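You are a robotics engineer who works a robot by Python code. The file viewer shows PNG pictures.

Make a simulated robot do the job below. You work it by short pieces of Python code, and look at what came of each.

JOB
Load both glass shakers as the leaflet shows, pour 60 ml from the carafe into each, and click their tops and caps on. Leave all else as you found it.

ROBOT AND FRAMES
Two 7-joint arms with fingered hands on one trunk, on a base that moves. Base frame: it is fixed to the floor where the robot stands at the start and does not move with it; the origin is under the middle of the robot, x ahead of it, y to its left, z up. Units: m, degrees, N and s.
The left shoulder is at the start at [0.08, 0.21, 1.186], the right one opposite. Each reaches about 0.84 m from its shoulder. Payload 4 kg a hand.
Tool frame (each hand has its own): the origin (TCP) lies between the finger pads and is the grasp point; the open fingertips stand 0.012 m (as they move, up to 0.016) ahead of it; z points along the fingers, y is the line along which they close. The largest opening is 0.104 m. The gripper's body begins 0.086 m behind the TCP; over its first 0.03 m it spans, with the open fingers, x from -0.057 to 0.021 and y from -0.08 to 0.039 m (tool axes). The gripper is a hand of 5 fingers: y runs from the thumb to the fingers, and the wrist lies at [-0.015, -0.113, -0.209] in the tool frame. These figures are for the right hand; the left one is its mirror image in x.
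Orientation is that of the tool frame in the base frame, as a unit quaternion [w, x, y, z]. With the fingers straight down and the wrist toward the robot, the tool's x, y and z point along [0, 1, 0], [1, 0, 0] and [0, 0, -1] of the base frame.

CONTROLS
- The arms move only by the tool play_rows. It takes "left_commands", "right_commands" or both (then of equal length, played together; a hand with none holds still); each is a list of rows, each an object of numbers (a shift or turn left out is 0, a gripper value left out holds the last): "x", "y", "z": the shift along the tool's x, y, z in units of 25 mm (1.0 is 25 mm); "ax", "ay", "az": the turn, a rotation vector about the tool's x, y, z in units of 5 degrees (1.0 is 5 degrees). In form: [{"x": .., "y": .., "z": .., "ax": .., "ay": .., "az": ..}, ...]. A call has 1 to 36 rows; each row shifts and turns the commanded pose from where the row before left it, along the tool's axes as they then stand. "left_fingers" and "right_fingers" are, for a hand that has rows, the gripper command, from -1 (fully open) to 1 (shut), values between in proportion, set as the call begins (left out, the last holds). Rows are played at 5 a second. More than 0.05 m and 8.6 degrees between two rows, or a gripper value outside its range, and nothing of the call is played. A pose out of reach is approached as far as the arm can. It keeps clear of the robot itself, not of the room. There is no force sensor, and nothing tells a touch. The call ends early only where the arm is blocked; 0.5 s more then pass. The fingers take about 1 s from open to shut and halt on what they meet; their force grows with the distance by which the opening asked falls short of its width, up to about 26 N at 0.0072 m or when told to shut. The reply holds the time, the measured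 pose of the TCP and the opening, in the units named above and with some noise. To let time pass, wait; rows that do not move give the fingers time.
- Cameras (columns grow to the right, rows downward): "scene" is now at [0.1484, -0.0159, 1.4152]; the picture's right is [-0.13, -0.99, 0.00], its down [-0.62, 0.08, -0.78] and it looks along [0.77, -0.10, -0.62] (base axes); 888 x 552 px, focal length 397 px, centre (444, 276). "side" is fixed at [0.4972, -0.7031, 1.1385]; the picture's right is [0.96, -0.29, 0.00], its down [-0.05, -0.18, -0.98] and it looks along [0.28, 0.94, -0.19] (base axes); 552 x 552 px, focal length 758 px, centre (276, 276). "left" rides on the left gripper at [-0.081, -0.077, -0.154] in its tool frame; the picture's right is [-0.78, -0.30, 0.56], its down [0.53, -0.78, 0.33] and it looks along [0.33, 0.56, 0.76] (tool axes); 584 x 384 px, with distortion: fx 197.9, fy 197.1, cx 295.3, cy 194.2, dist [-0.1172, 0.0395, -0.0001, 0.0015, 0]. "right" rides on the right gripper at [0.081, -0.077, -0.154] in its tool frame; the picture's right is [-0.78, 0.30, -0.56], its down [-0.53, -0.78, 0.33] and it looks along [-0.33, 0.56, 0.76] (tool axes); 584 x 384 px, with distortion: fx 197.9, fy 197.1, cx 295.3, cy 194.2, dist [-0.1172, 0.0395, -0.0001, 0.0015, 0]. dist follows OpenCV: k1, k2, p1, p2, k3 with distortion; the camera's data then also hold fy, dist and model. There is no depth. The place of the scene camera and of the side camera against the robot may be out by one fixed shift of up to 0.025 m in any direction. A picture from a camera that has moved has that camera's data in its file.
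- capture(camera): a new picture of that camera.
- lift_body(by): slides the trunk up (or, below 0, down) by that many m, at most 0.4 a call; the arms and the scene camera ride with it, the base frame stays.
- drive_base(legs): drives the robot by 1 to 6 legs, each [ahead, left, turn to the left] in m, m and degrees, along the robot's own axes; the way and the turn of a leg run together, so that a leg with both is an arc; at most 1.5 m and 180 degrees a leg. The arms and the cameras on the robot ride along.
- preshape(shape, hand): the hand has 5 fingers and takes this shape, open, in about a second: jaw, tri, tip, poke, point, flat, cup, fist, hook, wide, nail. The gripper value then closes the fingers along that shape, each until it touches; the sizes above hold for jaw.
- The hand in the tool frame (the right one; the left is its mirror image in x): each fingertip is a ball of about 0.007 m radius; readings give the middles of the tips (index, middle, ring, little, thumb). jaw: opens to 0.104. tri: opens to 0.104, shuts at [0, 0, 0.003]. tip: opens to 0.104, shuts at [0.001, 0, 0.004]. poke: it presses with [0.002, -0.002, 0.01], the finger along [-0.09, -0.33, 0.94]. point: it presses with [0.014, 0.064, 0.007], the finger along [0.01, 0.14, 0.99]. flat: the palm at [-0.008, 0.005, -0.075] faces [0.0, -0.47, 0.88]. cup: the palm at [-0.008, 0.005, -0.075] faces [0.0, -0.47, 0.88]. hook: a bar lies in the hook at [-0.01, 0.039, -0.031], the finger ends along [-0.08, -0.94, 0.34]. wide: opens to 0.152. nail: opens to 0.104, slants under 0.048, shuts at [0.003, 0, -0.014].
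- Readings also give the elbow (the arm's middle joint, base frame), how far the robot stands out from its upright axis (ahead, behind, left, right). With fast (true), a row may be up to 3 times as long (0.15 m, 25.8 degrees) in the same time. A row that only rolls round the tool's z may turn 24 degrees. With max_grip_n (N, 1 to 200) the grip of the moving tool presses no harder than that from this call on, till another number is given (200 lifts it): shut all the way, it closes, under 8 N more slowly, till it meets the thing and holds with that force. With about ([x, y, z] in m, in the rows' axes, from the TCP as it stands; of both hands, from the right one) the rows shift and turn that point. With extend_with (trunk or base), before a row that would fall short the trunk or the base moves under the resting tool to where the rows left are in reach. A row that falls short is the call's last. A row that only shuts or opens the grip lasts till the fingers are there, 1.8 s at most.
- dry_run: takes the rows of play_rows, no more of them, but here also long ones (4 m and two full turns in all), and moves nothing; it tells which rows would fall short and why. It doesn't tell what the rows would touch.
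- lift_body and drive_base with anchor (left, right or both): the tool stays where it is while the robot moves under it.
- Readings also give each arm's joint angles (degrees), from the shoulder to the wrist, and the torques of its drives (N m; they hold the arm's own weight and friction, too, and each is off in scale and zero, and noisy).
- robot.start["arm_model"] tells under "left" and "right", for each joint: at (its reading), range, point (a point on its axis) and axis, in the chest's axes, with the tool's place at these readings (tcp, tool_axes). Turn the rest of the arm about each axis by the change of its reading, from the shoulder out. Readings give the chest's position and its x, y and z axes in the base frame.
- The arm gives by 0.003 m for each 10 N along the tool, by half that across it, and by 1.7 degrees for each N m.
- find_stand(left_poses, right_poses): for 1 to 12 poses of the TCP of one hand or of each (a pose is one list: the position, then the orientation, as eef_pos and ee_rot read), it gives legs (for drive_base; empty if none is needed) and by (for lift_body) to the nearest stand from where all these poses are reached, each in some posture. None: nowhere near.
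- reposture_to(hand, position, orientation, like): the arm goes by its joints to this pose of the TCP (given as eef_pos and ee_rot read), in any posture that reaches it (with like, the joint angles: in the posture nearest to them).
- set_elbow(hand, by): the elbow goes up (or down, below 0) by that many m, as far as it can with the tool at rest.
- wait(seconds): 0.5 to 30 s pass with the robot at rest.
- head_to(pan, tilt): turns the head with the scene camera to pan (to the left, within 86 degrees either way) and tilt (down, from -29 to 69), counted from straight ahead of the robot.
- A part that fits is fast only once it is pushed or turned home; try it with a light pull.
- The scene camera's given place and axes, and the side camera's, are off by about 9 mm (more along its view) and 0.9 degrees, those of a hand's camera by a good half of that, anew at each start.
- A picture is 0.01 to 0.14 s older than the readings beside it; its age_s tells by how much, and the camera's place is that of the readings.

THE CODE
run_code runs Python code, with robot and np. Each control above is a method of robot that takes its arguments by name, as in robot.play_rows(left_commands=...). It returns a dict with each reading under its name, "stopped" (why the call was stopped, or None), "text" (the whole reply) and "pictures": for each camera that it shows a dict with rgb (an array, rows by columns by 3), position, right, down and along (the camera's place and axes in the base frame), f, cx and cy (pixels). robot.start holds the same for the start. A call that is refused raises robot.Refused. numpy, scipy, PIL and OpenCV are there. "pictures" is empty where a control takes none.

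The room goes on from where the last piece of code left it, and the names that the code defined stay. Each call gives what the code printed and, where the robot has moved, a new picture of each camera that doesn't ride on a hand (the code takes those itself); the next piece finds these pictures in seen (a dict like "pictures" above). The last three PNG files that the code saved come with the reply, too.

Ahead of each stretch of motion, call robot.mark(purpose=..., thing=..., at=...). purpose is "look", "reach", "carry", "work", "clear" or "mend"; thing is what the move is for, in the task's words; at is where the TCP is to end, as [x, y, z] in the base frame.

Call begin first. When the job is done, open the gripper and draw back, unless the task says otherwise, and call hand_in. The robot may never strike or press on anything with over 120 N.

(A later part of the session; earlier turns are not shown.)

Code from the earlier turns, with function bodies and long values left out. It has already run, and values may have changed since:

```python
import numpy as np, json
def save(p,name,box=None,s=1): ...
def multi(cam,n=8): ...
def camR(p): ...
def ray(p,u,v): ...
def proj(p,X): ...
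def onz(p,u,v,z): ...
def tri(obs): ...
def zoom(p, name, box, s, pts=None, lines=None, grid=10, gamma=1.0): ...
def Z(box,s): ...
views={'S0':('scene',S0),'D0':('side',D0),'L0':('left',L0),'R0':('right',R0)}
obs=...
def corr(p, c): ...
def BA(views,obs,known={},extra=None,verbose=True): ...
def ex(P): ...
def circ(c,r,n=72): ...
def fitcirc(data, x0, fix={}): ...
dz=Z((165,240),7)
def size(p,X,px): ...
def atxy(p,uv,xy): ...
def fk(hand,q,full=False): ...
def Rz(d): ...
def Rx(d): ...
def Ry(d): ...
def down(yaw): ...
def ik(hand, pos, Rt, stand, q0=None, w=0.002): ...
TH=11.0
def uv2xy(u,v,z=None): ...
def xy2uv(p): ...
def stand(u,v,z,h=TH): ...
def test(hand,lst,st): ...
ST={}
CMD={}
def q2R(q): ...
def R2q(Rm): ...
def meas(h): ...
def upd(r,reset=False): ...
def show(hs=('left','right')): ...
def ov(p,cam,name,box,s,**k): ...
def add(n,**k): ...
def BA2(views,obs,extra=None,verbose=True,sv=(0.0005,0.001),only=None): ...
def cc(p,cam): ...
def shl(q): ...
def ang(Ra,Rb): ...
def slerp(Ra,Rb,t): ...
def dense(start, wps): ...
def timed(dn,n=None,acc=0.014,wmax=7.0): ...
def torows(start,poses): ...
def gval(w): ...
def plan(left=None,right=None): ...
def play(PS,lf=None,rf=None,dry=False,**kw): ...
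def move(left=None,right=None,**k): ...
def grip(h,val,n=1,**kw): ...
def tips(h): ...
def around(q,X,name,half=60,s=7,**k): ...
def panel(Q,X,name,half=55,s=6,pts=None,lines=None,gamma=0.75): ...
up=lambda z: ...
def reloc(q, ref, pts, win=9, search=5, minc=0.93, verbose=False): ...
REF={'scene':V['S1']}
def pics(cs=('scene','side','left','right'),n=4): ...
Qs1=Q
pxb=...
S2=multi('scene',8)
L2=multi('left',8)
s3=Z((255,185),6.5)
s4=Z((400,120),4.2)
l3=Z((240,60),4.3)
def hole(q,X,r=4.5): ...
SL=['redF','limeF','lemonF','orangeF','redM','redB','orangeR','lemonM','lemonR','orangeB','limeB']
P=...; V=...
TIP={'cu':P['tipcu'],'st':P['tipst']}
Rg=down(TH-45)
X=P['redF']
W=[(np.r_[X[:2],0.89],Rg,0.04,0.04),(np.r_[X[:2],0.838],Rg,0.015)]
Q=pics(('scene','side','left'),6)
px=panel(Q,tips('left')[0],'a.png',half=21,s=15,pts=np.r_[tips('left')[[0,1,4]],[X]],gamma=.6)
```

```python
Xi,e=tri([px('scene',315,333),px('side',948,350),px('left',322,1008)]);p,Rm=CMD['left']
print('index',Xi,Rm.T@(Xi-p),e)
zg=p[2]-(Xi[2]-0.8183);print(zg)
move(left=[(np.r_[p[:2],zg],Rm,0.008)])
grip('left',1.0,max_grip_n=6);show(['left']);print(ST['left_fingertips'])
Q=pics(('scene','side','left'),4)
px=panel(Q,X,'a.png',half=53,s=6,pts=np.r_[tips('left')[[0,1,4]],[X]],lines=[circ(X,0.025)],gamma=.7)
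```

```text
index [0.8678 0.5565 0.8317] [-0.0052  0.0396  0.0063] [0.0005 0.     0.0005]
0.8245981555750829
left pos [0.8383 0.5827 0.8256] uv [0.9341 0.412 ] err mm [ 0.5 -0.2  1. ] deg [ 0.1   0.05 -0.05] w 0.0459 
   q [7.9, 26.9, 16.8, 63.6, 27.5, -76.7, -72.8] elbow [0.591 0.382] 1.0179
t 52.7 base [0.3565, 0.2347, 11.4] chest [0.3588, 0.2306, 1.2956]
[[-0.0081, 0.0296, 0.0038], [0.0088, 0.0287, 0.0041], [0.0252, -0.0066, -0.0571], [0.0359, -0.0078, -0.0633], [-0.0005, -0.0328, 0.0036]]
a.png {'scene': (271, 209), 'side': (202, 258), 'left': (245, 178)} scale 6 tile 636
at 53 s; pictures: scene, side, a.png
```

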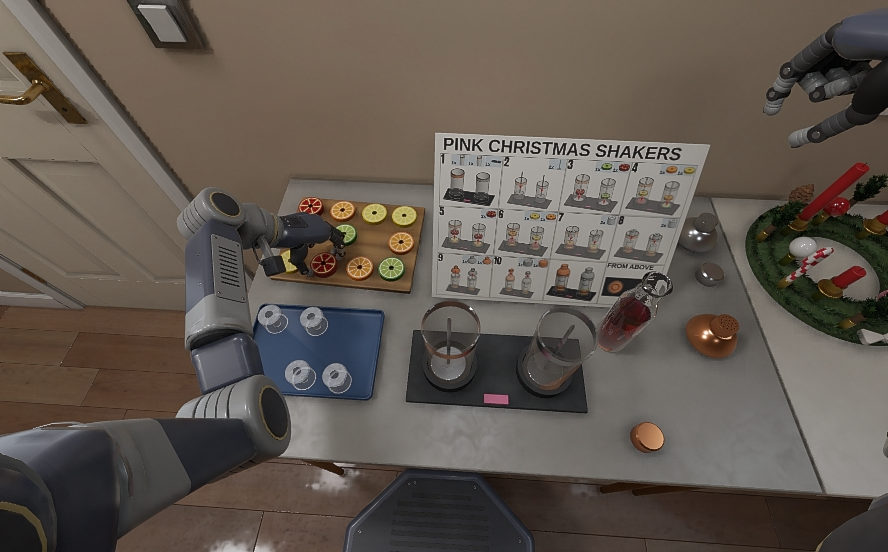

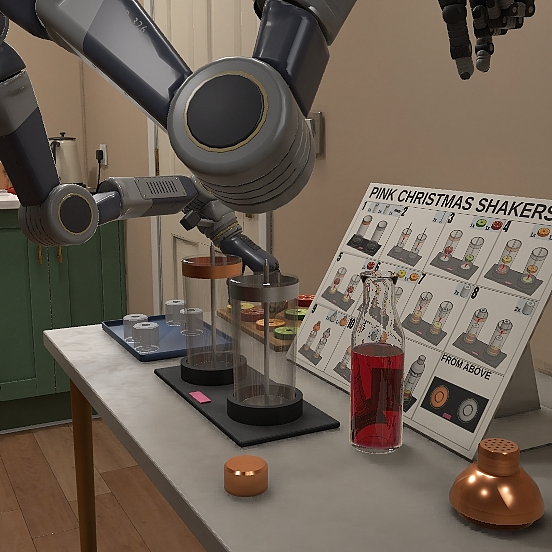

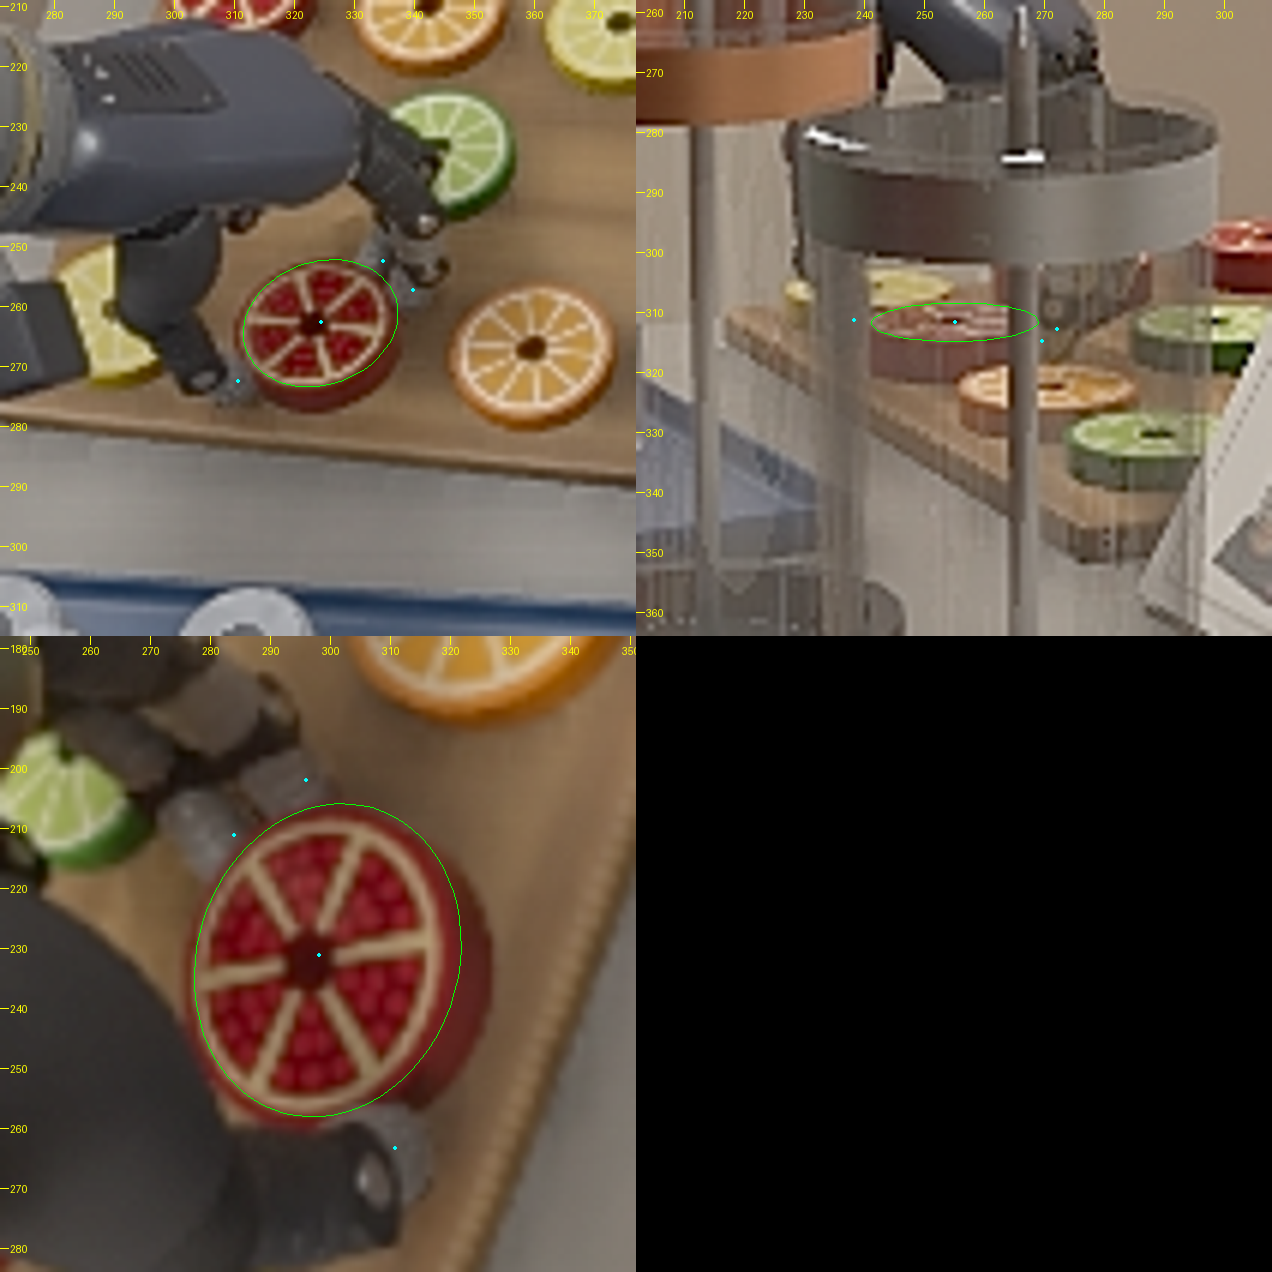

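```python
Rp=down(TH-60)
def carry_path(k,zt,htool,Rp=Rp):
    # htool: hole relative to the commanded TCP in tool axes; zt: TCP height at the end
    p0,R0_=CMD['left'];t=np.r_[TIP[k][:2],0]-np.r_[(Rp@np.r_[htool[:2],0])[:2],0]
    f=np.clip(1-0.10/np.linalg.norm((t-p0)[:2]),0,1) if k=='cu' else None
    c=np.r_[TIP['cu'][:2],0];d=(p0-c)*[1,1,0];dist=np.linalg.norm(d);d/=dist
    mid=c+d*min(0.125,dist*0.7)+up(zt+0.024)
    return [(p0+up(0.06),R0_,0.025,0.035),(mid,slerp(R0_,Rp,0.7),0.045,0.05),(t+up(zt+0.026),Rp,0.04,0.02),(t+up(zt),Rp,0.012)]
hl=np.array([0.0015,-0.001,0.001])
W=carry_path('cu',1.016,hl)
r=move(left=W,dry=True)
if 'every row is in reach' in r['text']:
    robot.mark(purpose='carry',thing='red slice',at=np.r_[TIP['cu'][:2],0.99].tolist())
    move(left=W);show(['left'])
    Q=pics(('scene','side','left'),4)
    px=panel(Q,TIP['cu']+up(0.015),'a.png',half=45,s=7,pts=[TIP['cu']],lines=[circ(TIP['cu']+up(0.0205),0.025),circ(TIP['cu']+up(0.0205),0.0045)],gamma=.7)
```

```text
15 rows; every row is in reach
left fingertips at the last pose, as now bent (base frame): [[0.715, 0.269, 1.012], [0.728, 0.28, 1.012], [0.717, 0.319, 1.073], [0.724, 0.327, 1.079], [0.682, 0.321, 1.013]]
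left pos [0.7025 0.2971 1.015 ] uv [0.7463 0.1576] err mm [ 0.2  0.3 -1. ] deg [0.21 0.08 0.22] w 0.0445 
   q [-25.0, 14.4, -0.4, 120.8, 20.6, -102.6, -24.4] elbow [0.521 0.345] 1.0009
t 56.1 base [0.3565, 0.2347, 11.4] chest [0.3574, 0.2315, 1.2935]
a.png {'scene': (404, 266), 'side': (166, 185), 'left': (254, 187)} scale 7 tile 630
at 56 s; pictures: scene, side, a.png
```

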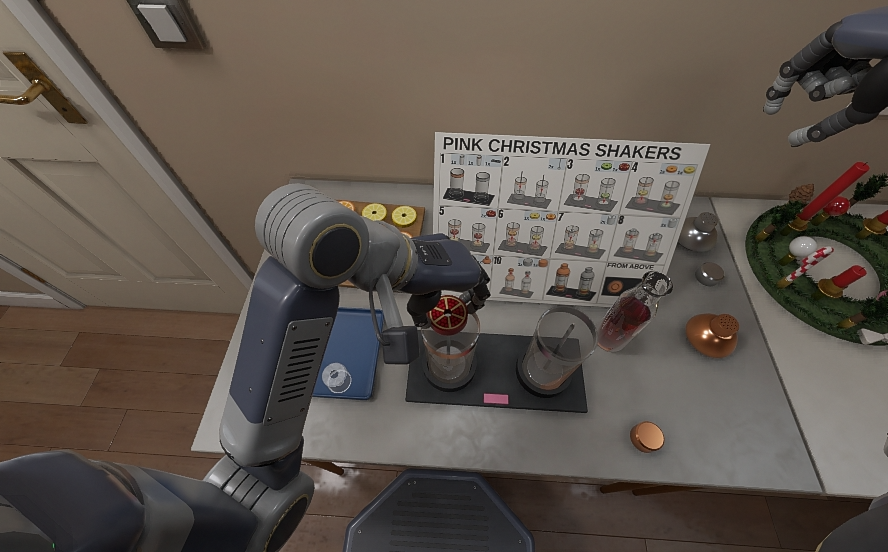

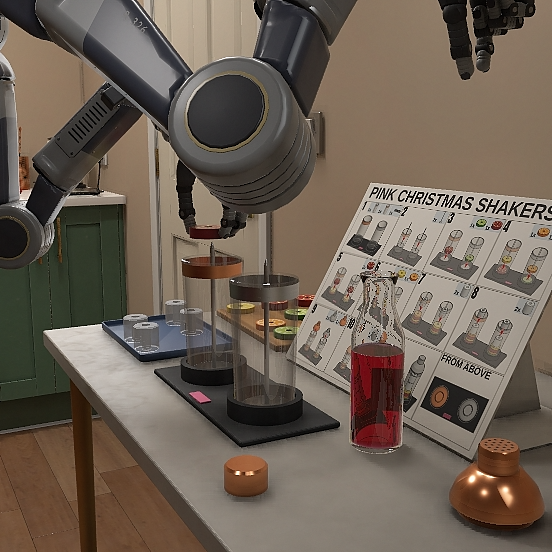

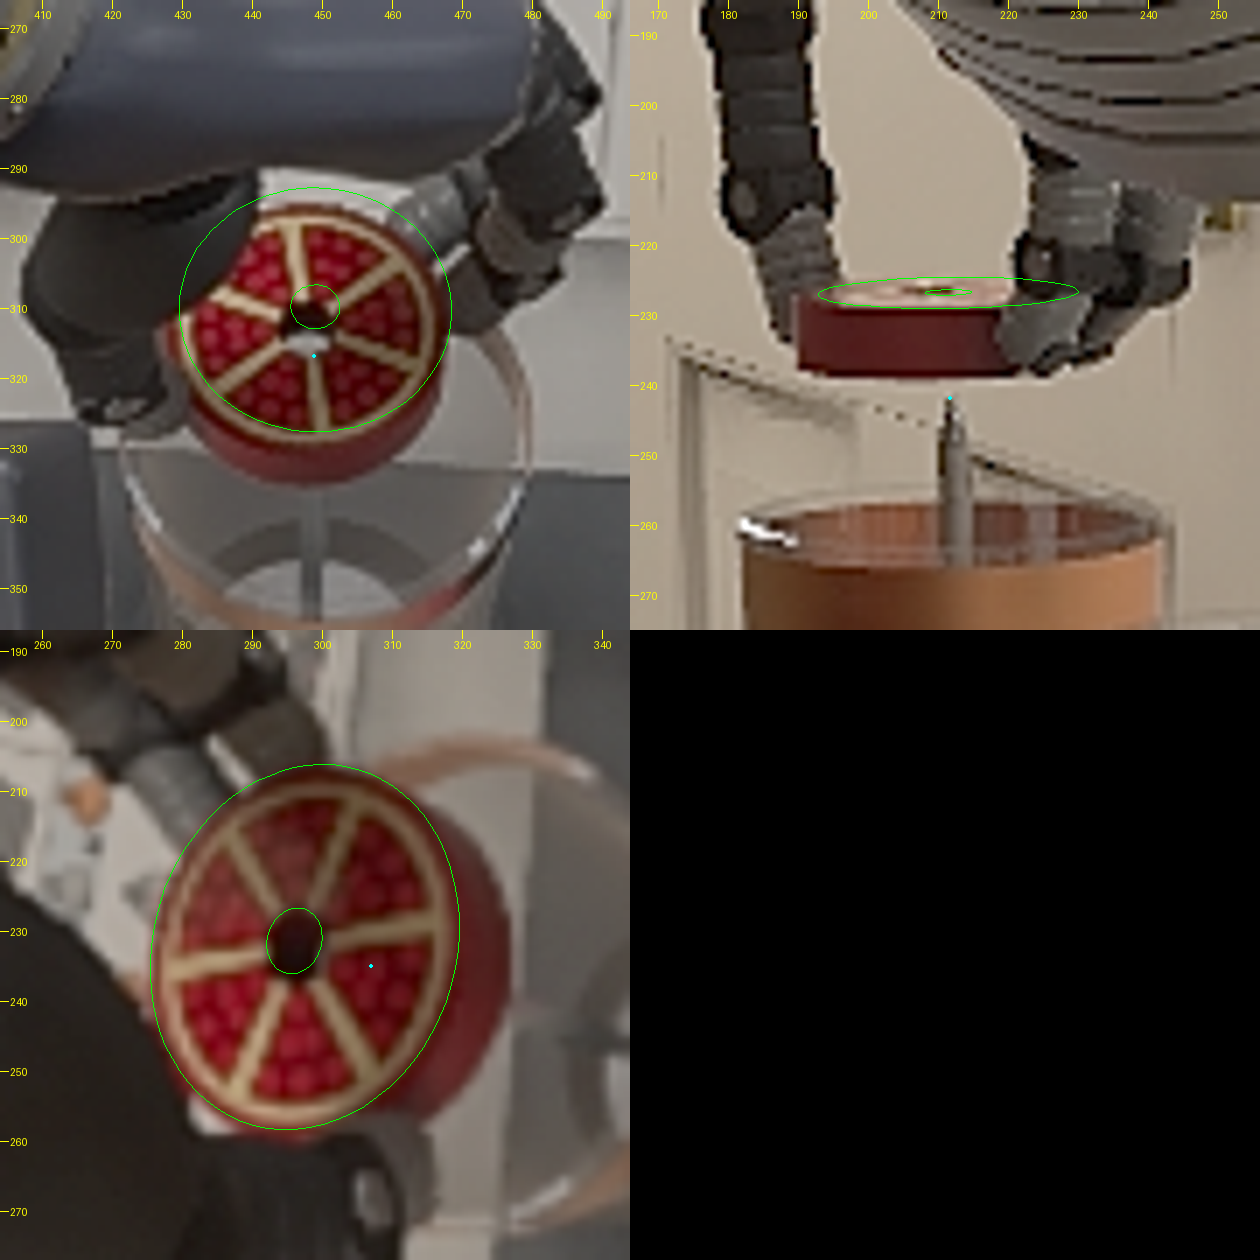

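```python
H,e=tri([px('scene',305,326),px('side',929,291)]);print(H,e,H-TIP['cu'])
corrc=np.r_[(TIP['cu']-H)[:2],0]
p0,Rm=CMD['left'];p1=p0+corrc
robot.mark(purpose='carry',thing='red slice',at=(p1-up(0.023)).tolist())
move(left=[(p1-up(0.002),Rm,0.008,0.002),(p1-up(0.023),Rm,0.008)]);show(['left'])
Q=pics(('scene','side','left'),4)
px=panel(Q,TIP['cu'],'a.png',half=45,s=7,pts=[TIP['cu']],gamma=.7)
```

```text
[0.6987 0.2993 1.0152] [0.0004 0.0004] [-0.004   0.0008  0.0207]
left pos [0.7065 0.2956 0.993 ] uv [0.7499 0.1554] err mm [ 0.2 -0.4  0. ] deg [0.21 0.08 0.22] w 0.0445 
   q [-24.8, 11.4, -0.5, 118.4, 20.3, -97.5, -26.4] elbow [0.506 0.354] 0.9977
t 57.3 base [0.3565, 0.2347, 11.4] chest [0.3574, 0.2314, 1.2935]
a.png {'scene': (403, 271), 'side': (166, 196), 'left': (253, 189)} scale 7 tile 630
at 57 s; pictures: scene, side, a.png
```

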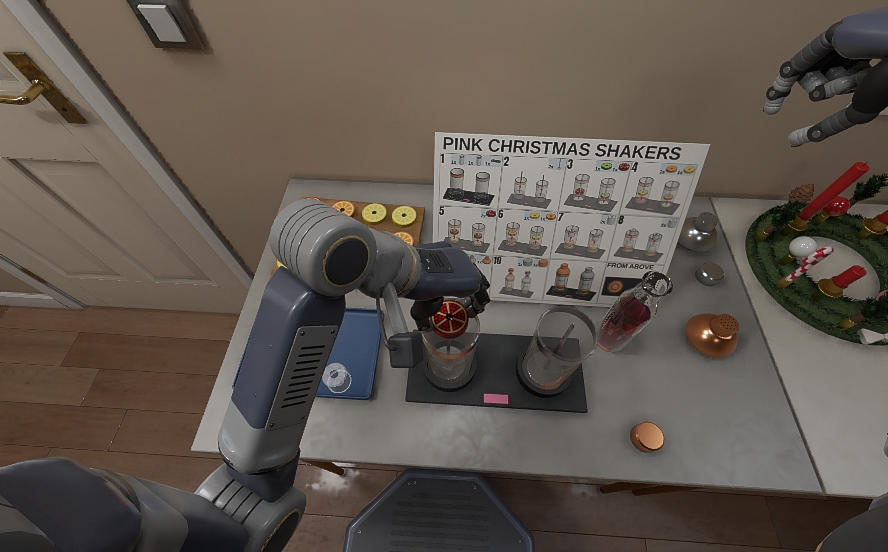

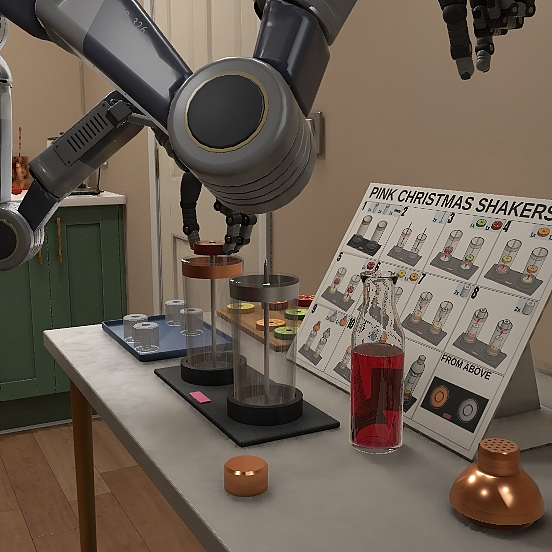

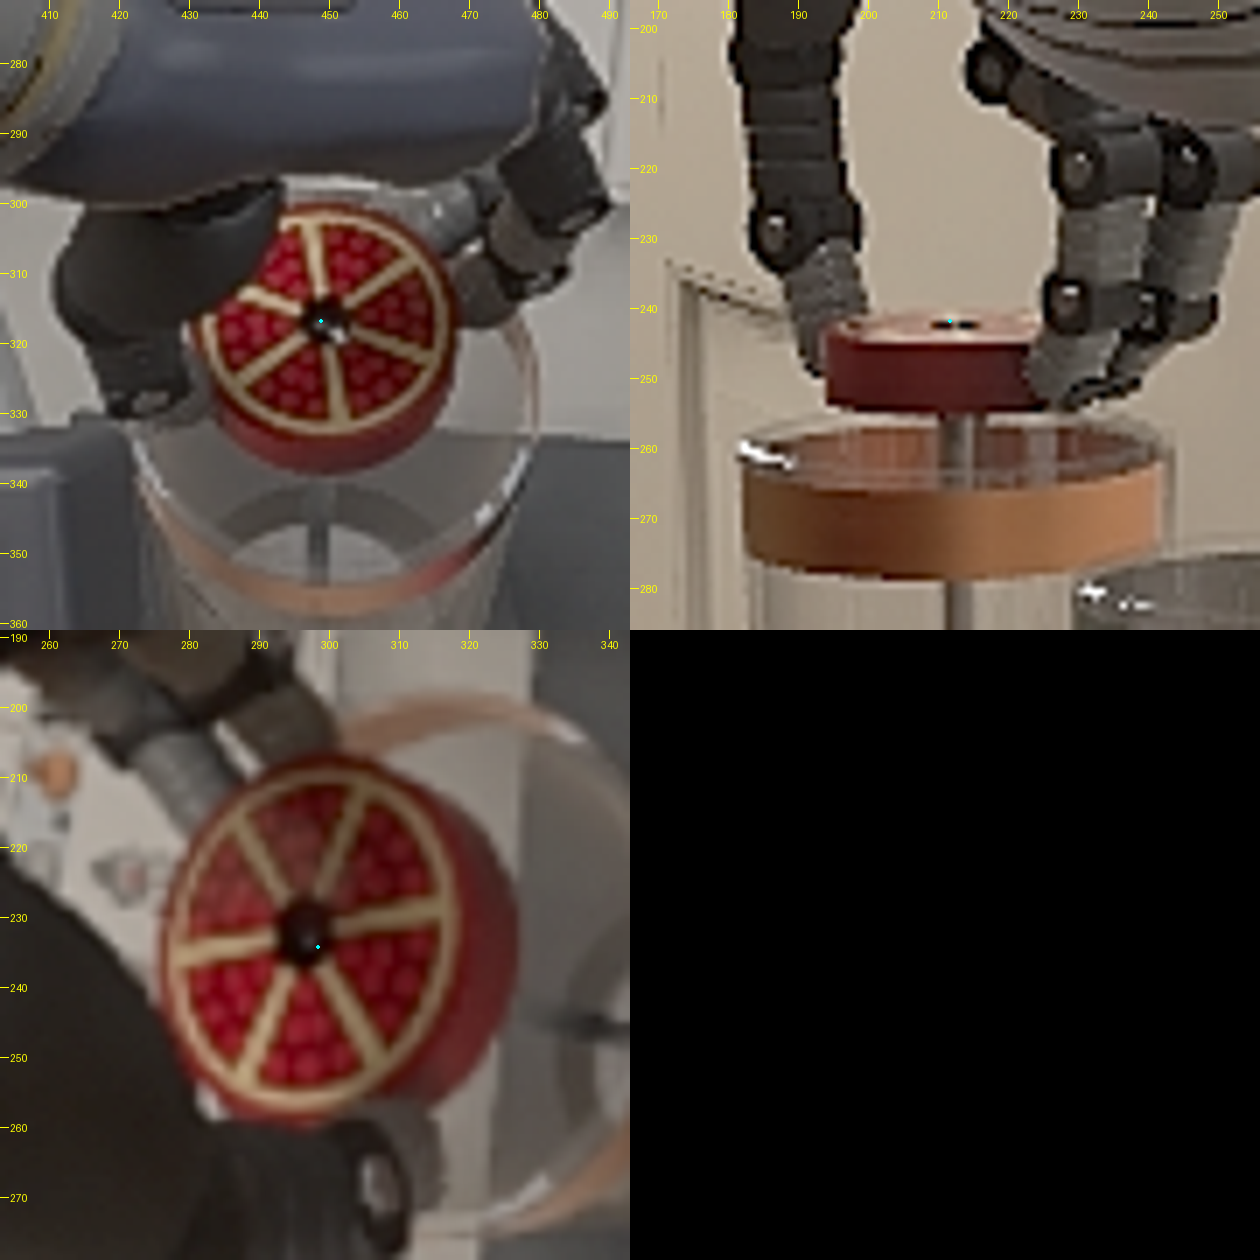

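```python
GOOD={'cu':dict(xy=CMD['left'][0][:2].copy(),px=np.array(hole(Q['left'],TIP['cu']+[-0.002,0,0],r=6.5)),tip=TIP['cu'].copy())};print(GOOD)
robot.mark(purpose='clear',thing='red slice',at=(CMD['left'][0]+up(0.04)).tolist())
grip('left',gval(0.064))
left_on=set(SL)-{'redF'}
def clear(n,yaw,present,w=0.064):
    Rm=down(TH+yaw);y=w/2+0.007;c=[]
    for t,r in (([-0.0075,y,0],0.007),([0.0095,y,0],0.007),([0.001,-y-0.002,0],0.009)):
        X=P[n]+Rm@t
        c+=[np.linalg.norm((X-P[m])[:2])-0.025-r for m in present if m!=n]
    return min(c)
def stnd(): return [*ST['robot x, y, heading'],ST['chest position'][2]]
for seq in (['limeF','lemonF','orangeF','redM','redB','orangeR','lemonM'],['limeB','lemonF','orangeF','redM','redB','orangeB','lemonM']):
    pres=set(left_on);print('      ',list(range(-90,31,10)))
    for n in seq:
        print(n,[int(1000*clear(n,y,pres)) for y in range(-90,31,10)],[int(1000*ik('left',np.r_[P[n][:2],0.824],down(TH+y),stnd())[1]) for y in (-75,-60,-45,-30,-15,0)]);pres.discard(n)
Q=pics(('scene','side','left'),4)
px=panel(Q,np.r_[TIP['cu'][:2],0.85],'a.png',half=64,s=5,pts=[TIP['cu']],gamma=.7)
```

```text
{'cu': {'xy': array([0.7063, 0.296 ]), 'px': array([296.6224, 232.477 ]), 'tip': array([0.7027, 0.2985, 0.9945])}}
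       [-90, -80, -70, -60, -50, -40, -30, -20, -10, 0, 10, 20, 30]
limeF [-12, -11, -8, -2, 1, -3, -6, -6, -4, -6, -5, -1, 4] [0, 0, 0, 0, 0, 0]
lemonF [37, 30, 23, 16, 9, 4, 0, -2, -1, -1, -2, 0, 4] [0, 0, 0, 0, 0, 0]
orangeF [34, 30, 28, 27, 28, 27, 28, 30, 27, 23, 21, 21, 22] [0, 0, 0, 0, 0, 0]
redM [18, 17, 18, 18, 12, 6, 1, 0, 0, 0, 0, 1, 5] [22, 0, 0, 0, 0, 0]
redB [0, -1, 0, 4, 10, 16, 23, 30, 37, 44, 39, 33, 26] [79, 55, 30, 6, 0, 0]
orangeR [41, 34, 27, 20, 13, 7, 2, -1, -1, 0, -1, 0, 2] [0, 0, 0, 0, 0, 0]
lemonM [-6, -6, -4, 0, 5, 5, 6, 10, 15, 22, 29, 23, 16] [44, 19, 0, 0, 0, 0]
       [-90, -80, -70, -60, -50, -40, -30, -20, -10, 0, 10, 20, 30]
limeB [14, 14, 10, 8, 8, 9, 5, 0, -4, -6, -4, -5, -5] [1, 0, 0, 0, 0, 0]
lemonF [37, 30, 23, 16, 9, 4, 0, -2, -1, -1, -2, 0, 4] [0, 0, 0, 0, 0, 0]
orangeF [-7, -9, -8, -5, 0, 6, 13, 20, 27, 33, 36, 30, 23] [0, 0, 0, 0, 0, 0]
redM [35, 31, 25, 18, 12, 6, 1, 0, 0, 0, 0, 1, 5] [22, 0, 0, 0, 0, 0]
redB [0, -1, 0, 4, 10, 16, 23, 30, 37, 44, 39, 33, 26] [79, 55, 30, 6, 0, 0]
orangeB [0, -1, 0, 4, 10, 16, 23, 30, 37, 43, 39, 32, 25] [59, 34, 8, 0, 0, 0]
lemonM [-6, -6, -4, 0, 5, 12, 19, 26, 33, 39, 34, 28, 21] [44, 19, 0, 0, 0, 0]
a.png {'scene': (384, 291), 'side': (149, 280), 'left': (286, 186)} scale 5 tile 640
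at 59 s; pictures: scene, side, a.png
```

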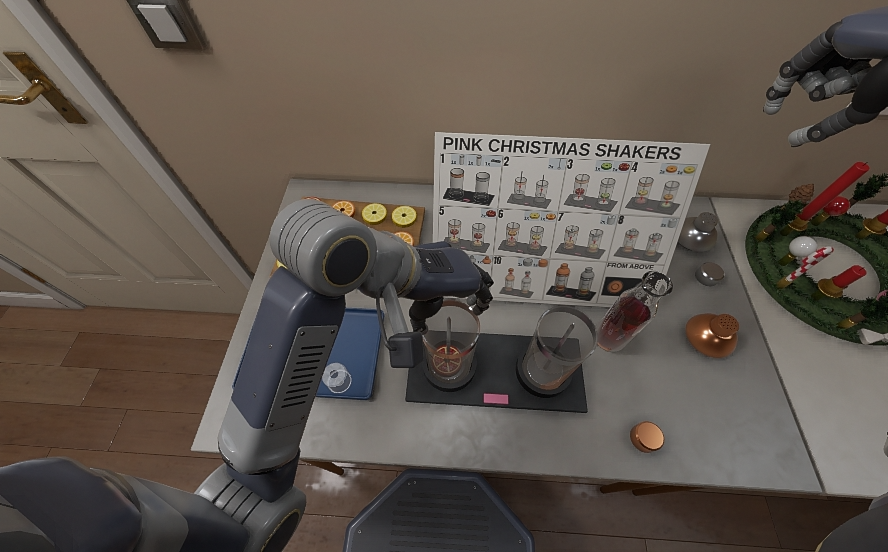

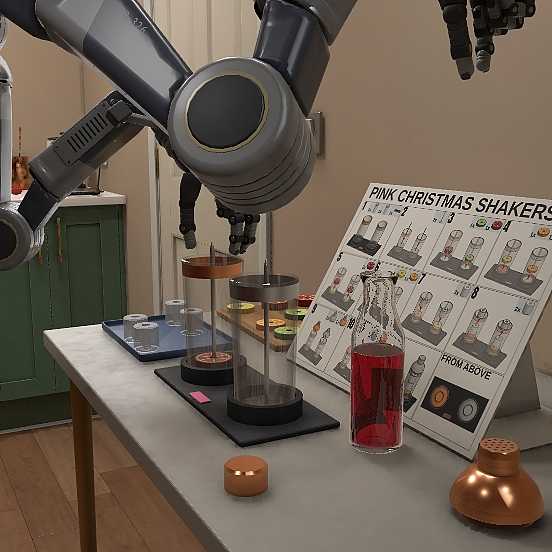

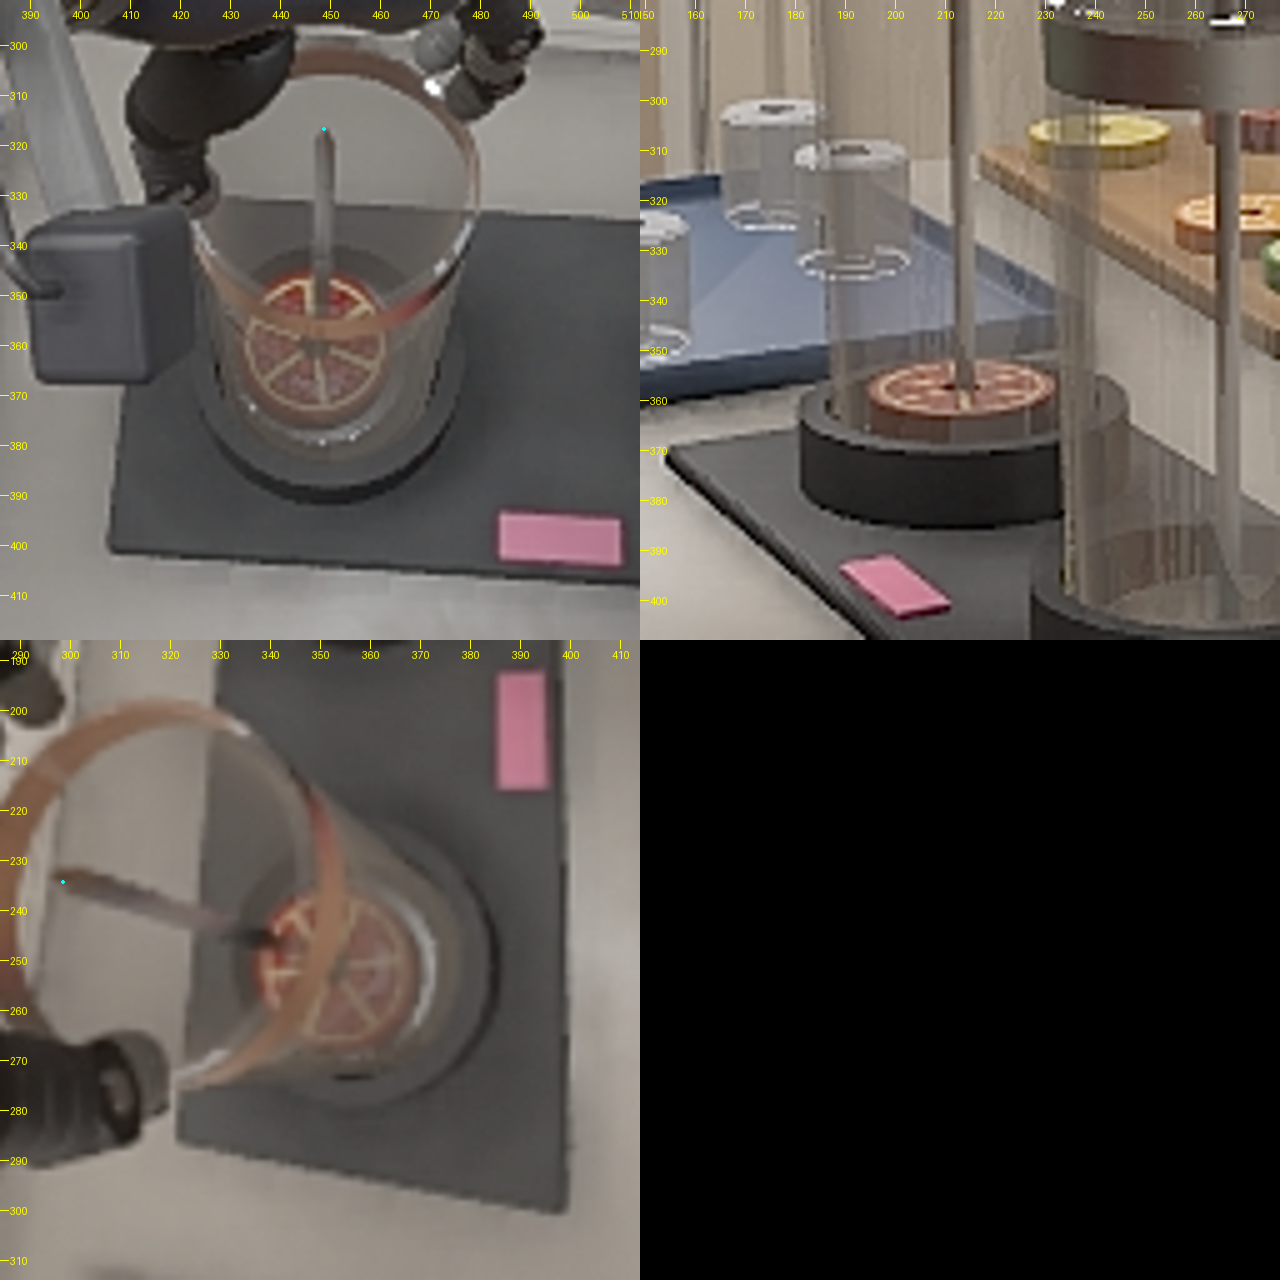

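```python
def reach_path(X,Rg,zg,rise=0.045):
    p0,R0_=CMD['left'];c=np.r_[TIP['cu'][:2],0];d=(np.r_[X[:2],0]-c);dist=np.linalg.norm(d);d/=dist
    zt=p0[2]+rise
    mid=c+d*min(0.125,dist*0.7)+up(zt)
    return [(p0+up(rise),R0_,0.02,0.015),(mid,slerp(R0_,Rg,0.4),0.045,0.05),(np.r_[X[:2],zg+0.06],Rg,0.045,0.035),(np.r_[X[:2],zg],Rg,0.013)]
def pick(n,yaw,thing,zg=0.8238,w=0.064,off=(0,0,0),force=6,rise=0.045):
    Rg=down(TH+yaw);X=P[n]+Rg@np.array(off,float)
    W=reach_path(X,Rg,zg,rise)
    r=robot.dry_run(left_commands=torows(CMD['left'],plan(left=W)['left']))
    if 'every row is in reach' not in r['text']:print(r['text']);raise RuntimeError('reach')
    robot.mark(purpose='reach',thing=thing,at=[float(X[0]),float(X[1]),zg])
    move(left=W,lf=gval(w));show(['left'])
def look(X,name='a.png',half=53,s=6,r=0.025):
    global Q,px
    Q=pics(('scene','side','left'),4)
    px=panel(Q,X,name,half=half,s=s,pts=np.r_[tips('left')[[0,1,4]],[X]],lines=[circ(X,r)],gamma=.7)
pick('limeB',-60,'lime slice');look(P['limeB'])
```

```text
left pos [0.9193 0.5759 0.8256] uv [1.0123 0.3899] err mm [1.9 1.4 1.8] deg [ 0.15 -0.07  0.11] w 0.0632 
   q [10.6, 49.4, 11.8, 28.0, 29.1, -71.4, -87.6] elbow [0.681 0.409] 1.0848
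t 62.7 base [0.3565, 0.2347, 11.4] chest [0.3578, 0.2305, 1.2954]
a.png {'scene': (291, 180), 'side': (245, 258), 'left': (248, 177)} scale 6 tile 636
at 63 s; pictures: scene, side, a.png
```

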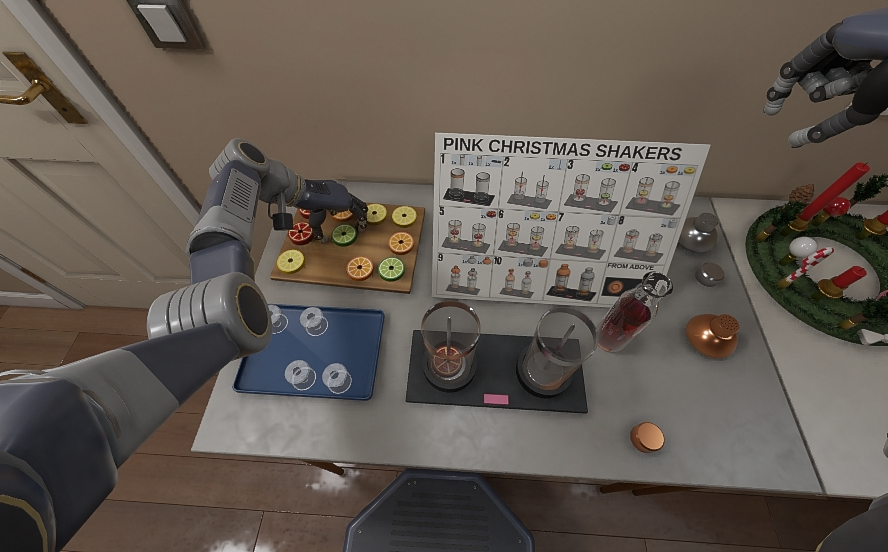

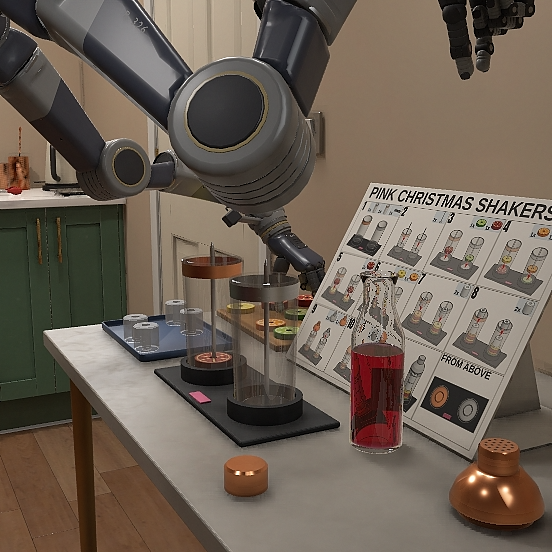

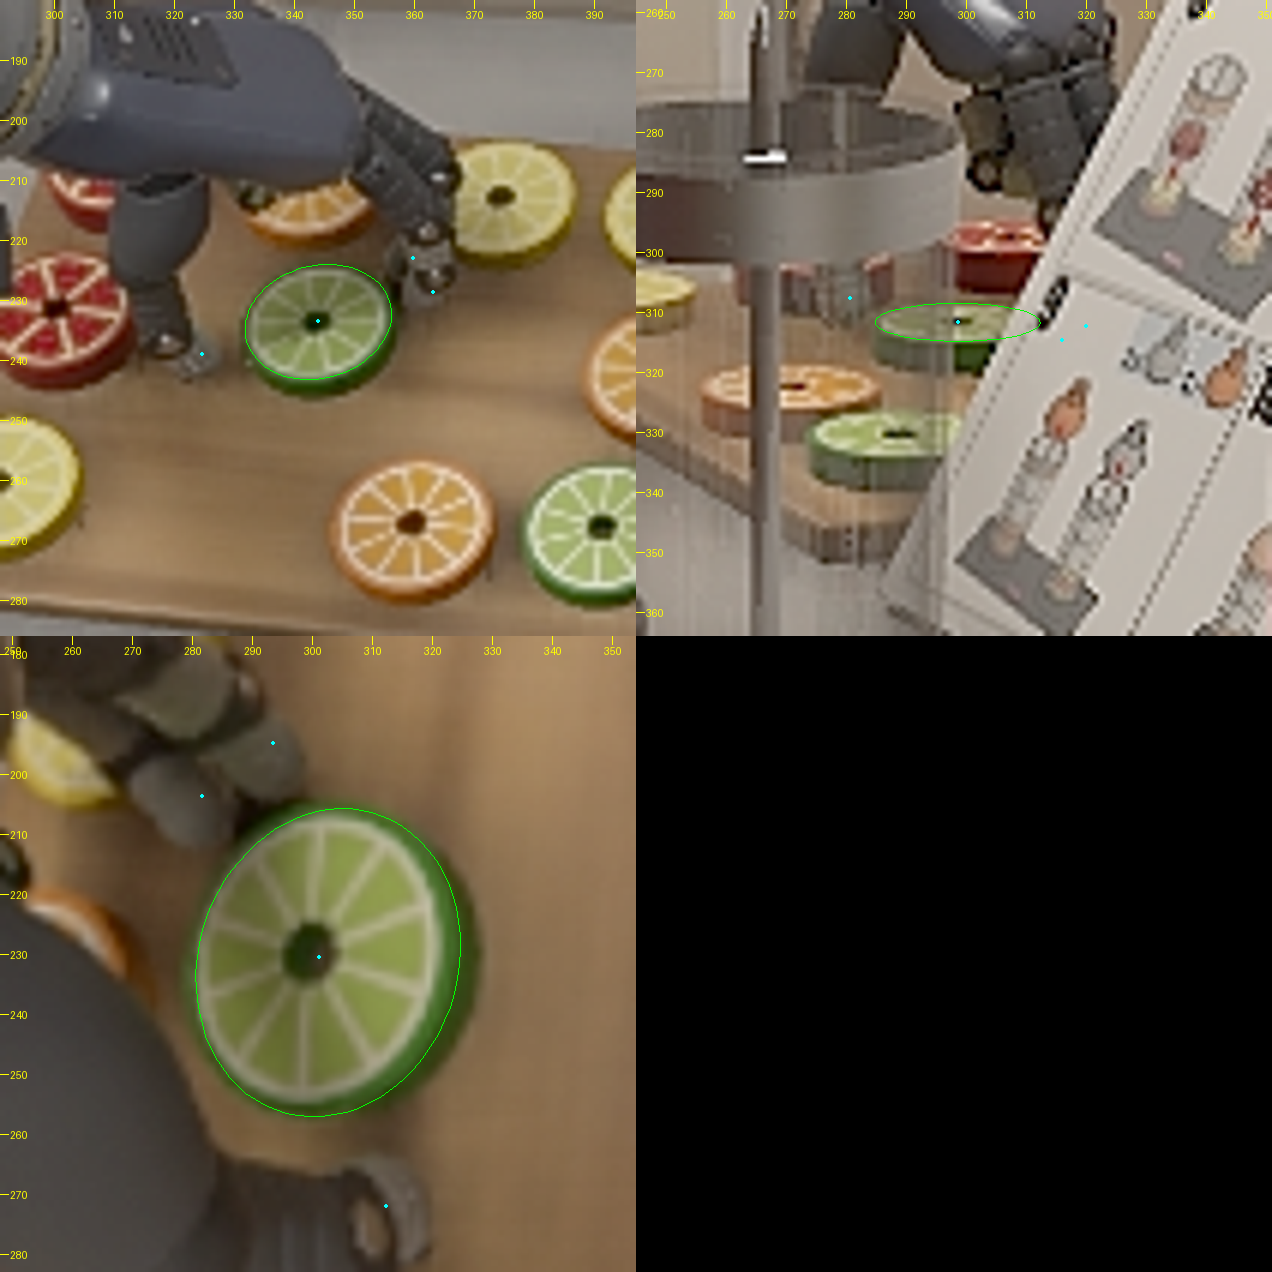

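```python
p,Rm=meas('left');q=Q['left']
LT=dict(q);LT['position']=Rm.T@(q['position']-p)
for k_ in('right','down','along'):LT[k_]=Rm.T@q[k_]
print(LT['position'],LT['along'])
def hole_tool(rgb,zt,r=7.5,guess=(0,0)):
    q=dict(LT,rgb=rgb);uv=hole(q,np.array([guess[0],guess[1],zt]),r=r);return onz(q,*uv,zt),uv
href=onz(LT,*GOOD['cu']['px'],0.001);print('href',href)
BIAS={'cu':GOOD['cu']['xy']+(Rp@href)[:2]-GOOD['cu']['tip'][:2]};BIAS['st']=BIAS['cu'].copy();print(BIAS)
def close_and_carry(k,thing,ztop,thick,force=6,wmin=0.04,gap=0.005):
    global Q,px,HT
    grip('left',1.0,max_grip_n=force);print('width',ST['left_grip_width'])
    if ST['left_grip_width']<wmin:raise RuntimeError('no grip')
    zt=CMD['left'][0][2]-ztop
    HT,uv=hole_tool(multi('left',3)['rgb'],zt,guess=href[:2]);print('hole in tool',HT,uv)
    hl=HT-np.r_[(Rp.T@np.r_[BIAS[k],0])[:2],0]
    W=carry_path(k,TIP[k][2]+gap+thick+zt,hl)
    r=robot.dry_run(left_commands=torows(CMD['left'],plan(left=W)['left']))
    if 'every row is in reach' not in r['text']:print(r['text']);raise RuntimeError('reach')
    robot.mark(purpose='carry',thing=thing,at=np.r_[TIP[k][:2],0.992].tolist())
    move(left=W);show(['left'])
    Q=pics(('scene','side','left'),4);top=TIP[k]+up(gap+thick)
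    px=panel(Q,TIP[k]+up(0.012),'a.png',half=42,s=7,pts=[TIP[k]],lines=[circ(top,0.0255),circ(top,0.0045)],gamma=.7)
    print('hole now',hole_tool(Q['left']['rgb'],zt,guess=HT[:2]))
close_and_carry('st','lime slice',0.82,0.010)
```

```text
[-0.0794 -0.0765 -0.1543] [0.3287 0.5545 0.7646]
href [ 0.0006 -0.0017  0.001 ]
{'cu': array([ 0.0029, -0.0009]), 'st': array([ 0.0029, -0.0009])}
width 0.0438
hole in tool [-0.0016 -0.0026  0.0038] (np.float64(300.3173079323862), np.float64(232.78206536665752))
left pos [0.74   0.1353 1.0146] uv [ 0.7522 -0.0084] err mm [ 0.5 -0.2  1.2] deg [ 0.19 -0.17 -0.04] w 0.0423 
   q [-42.3, 30.4, -9.6, 97.4, 9.6, -90.3, -5.0] elbow [0.572 0.278] 1.0289
t 68.3 base [0.3565, 0.2347, 11.4] chest [0.3568, 0.2305, 1.2951]
a.png {'scene': (533, 278), 'side': (223, 206), 'left': (261, 193)} scale 7 tile 588
hole now (array([-0.0004, -0.002 ,  0.0038]), (np.float64(299.1411842686699), np.float64(232.8632346442775)))
at 68 s; pictures: scene, side, a.png
```

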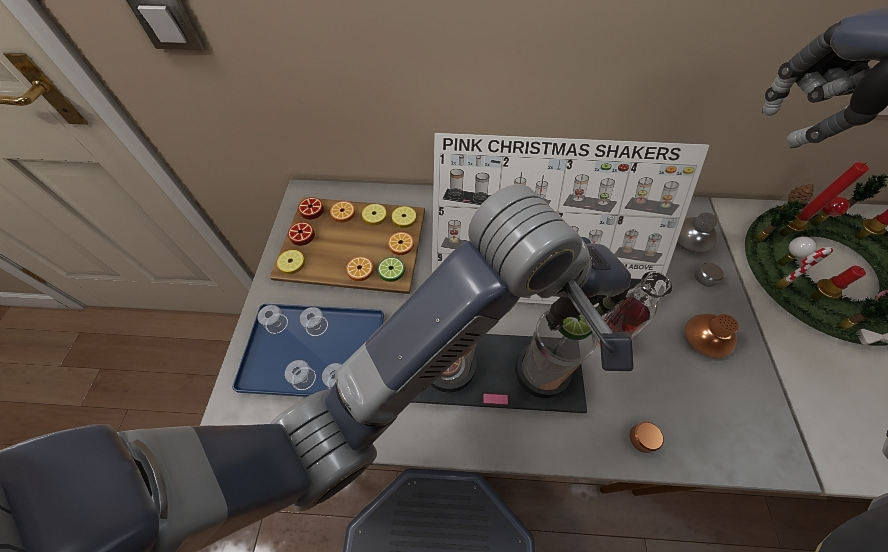

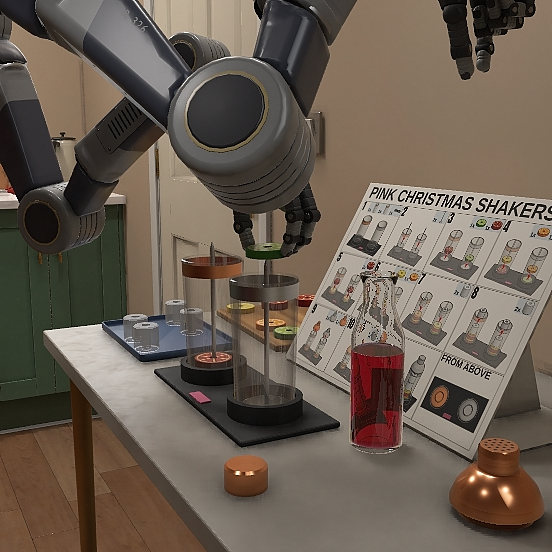

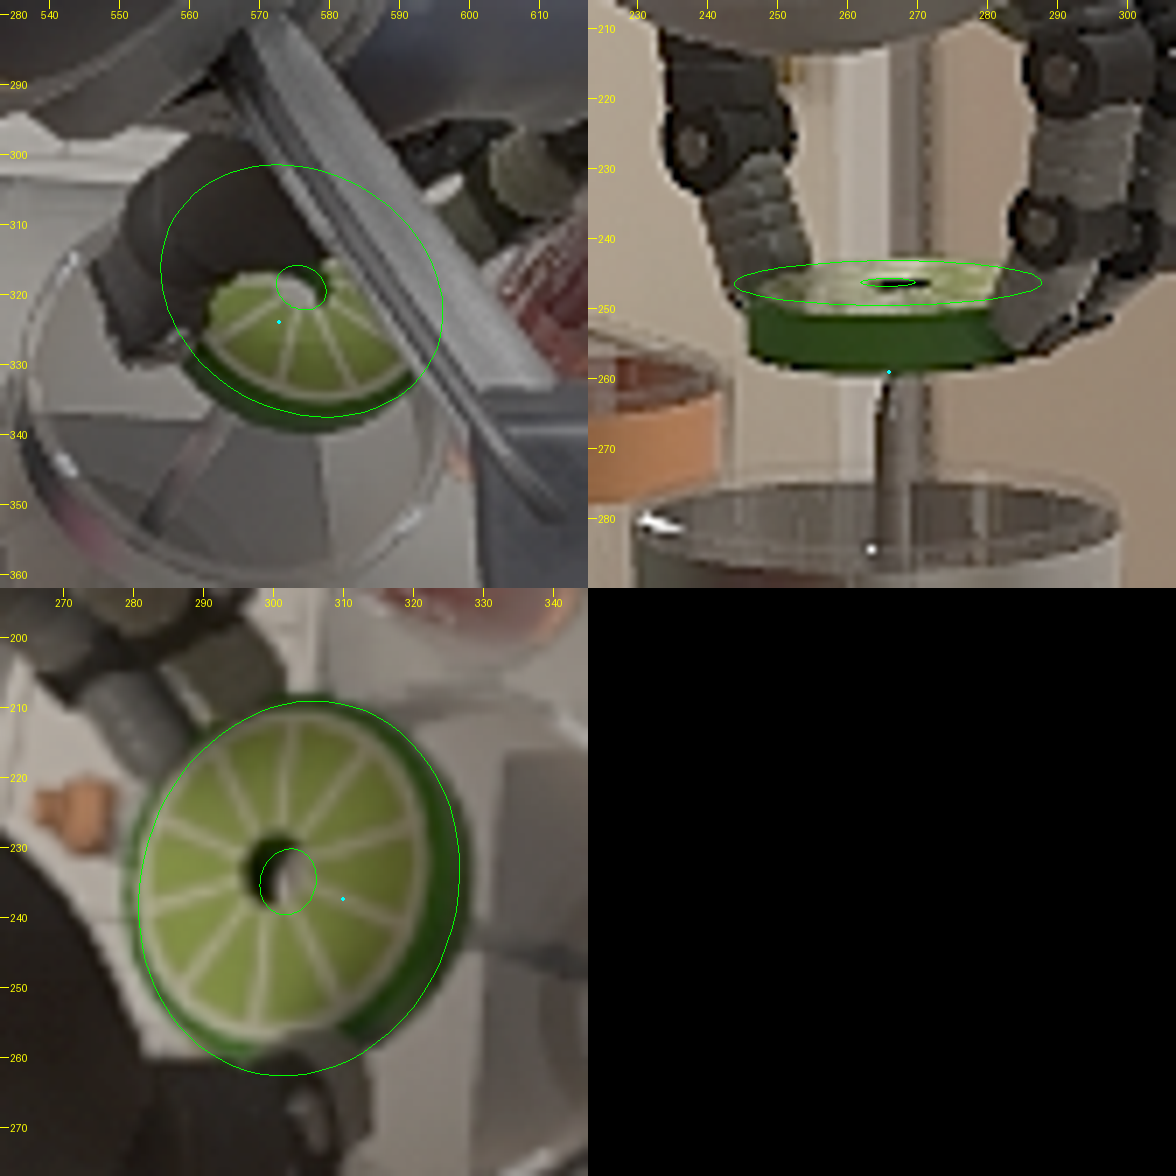

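```python
def thread(k,H,dz_,thing):
    global Q,px
    c=np.r_[(TIP[k]-H)[:2],0];print('corr mm',c*1000,'top z',H[2])
    p0,Rm=CMD['left'];p1=p0+c
    robot.mark(purpose='carry',thing=thing,at=(p1-up(dz_)).tolist())
    W=[(p1-up(0.002),Rm,0.008,0.002),(p1-up(dz_),Rm,0.008)] if np.linalg.norm(c)>0.0015 else [(p1-up(dz_),Rm,0.008)]
    move(left=W)
    Q=pics(('scene','side','left'),3)
    px=panel(Q,TIP[k],'a.png',half=38,s=6,pts=[TIP[k]],gamma=.7)
    return c
H,e=tri([px('scene',304,281),px('side',902,283)]);print(H,e)
c=thread('st',H,0.020,'lime slice');BIAS['st']+=c[:2]*0.7
```

```text
[0.7357 0.1368 1.0093] [0.0003 0.0003]
corr mm [-1.9772  0.5317  0.    ] top z 1.009336994754813
a.png {'scene': (534, 285), 'side': (227, 221), 'left': (262, 194)} scale 6 tile 456
at 69 s; pictures: scene, side, a.png
```

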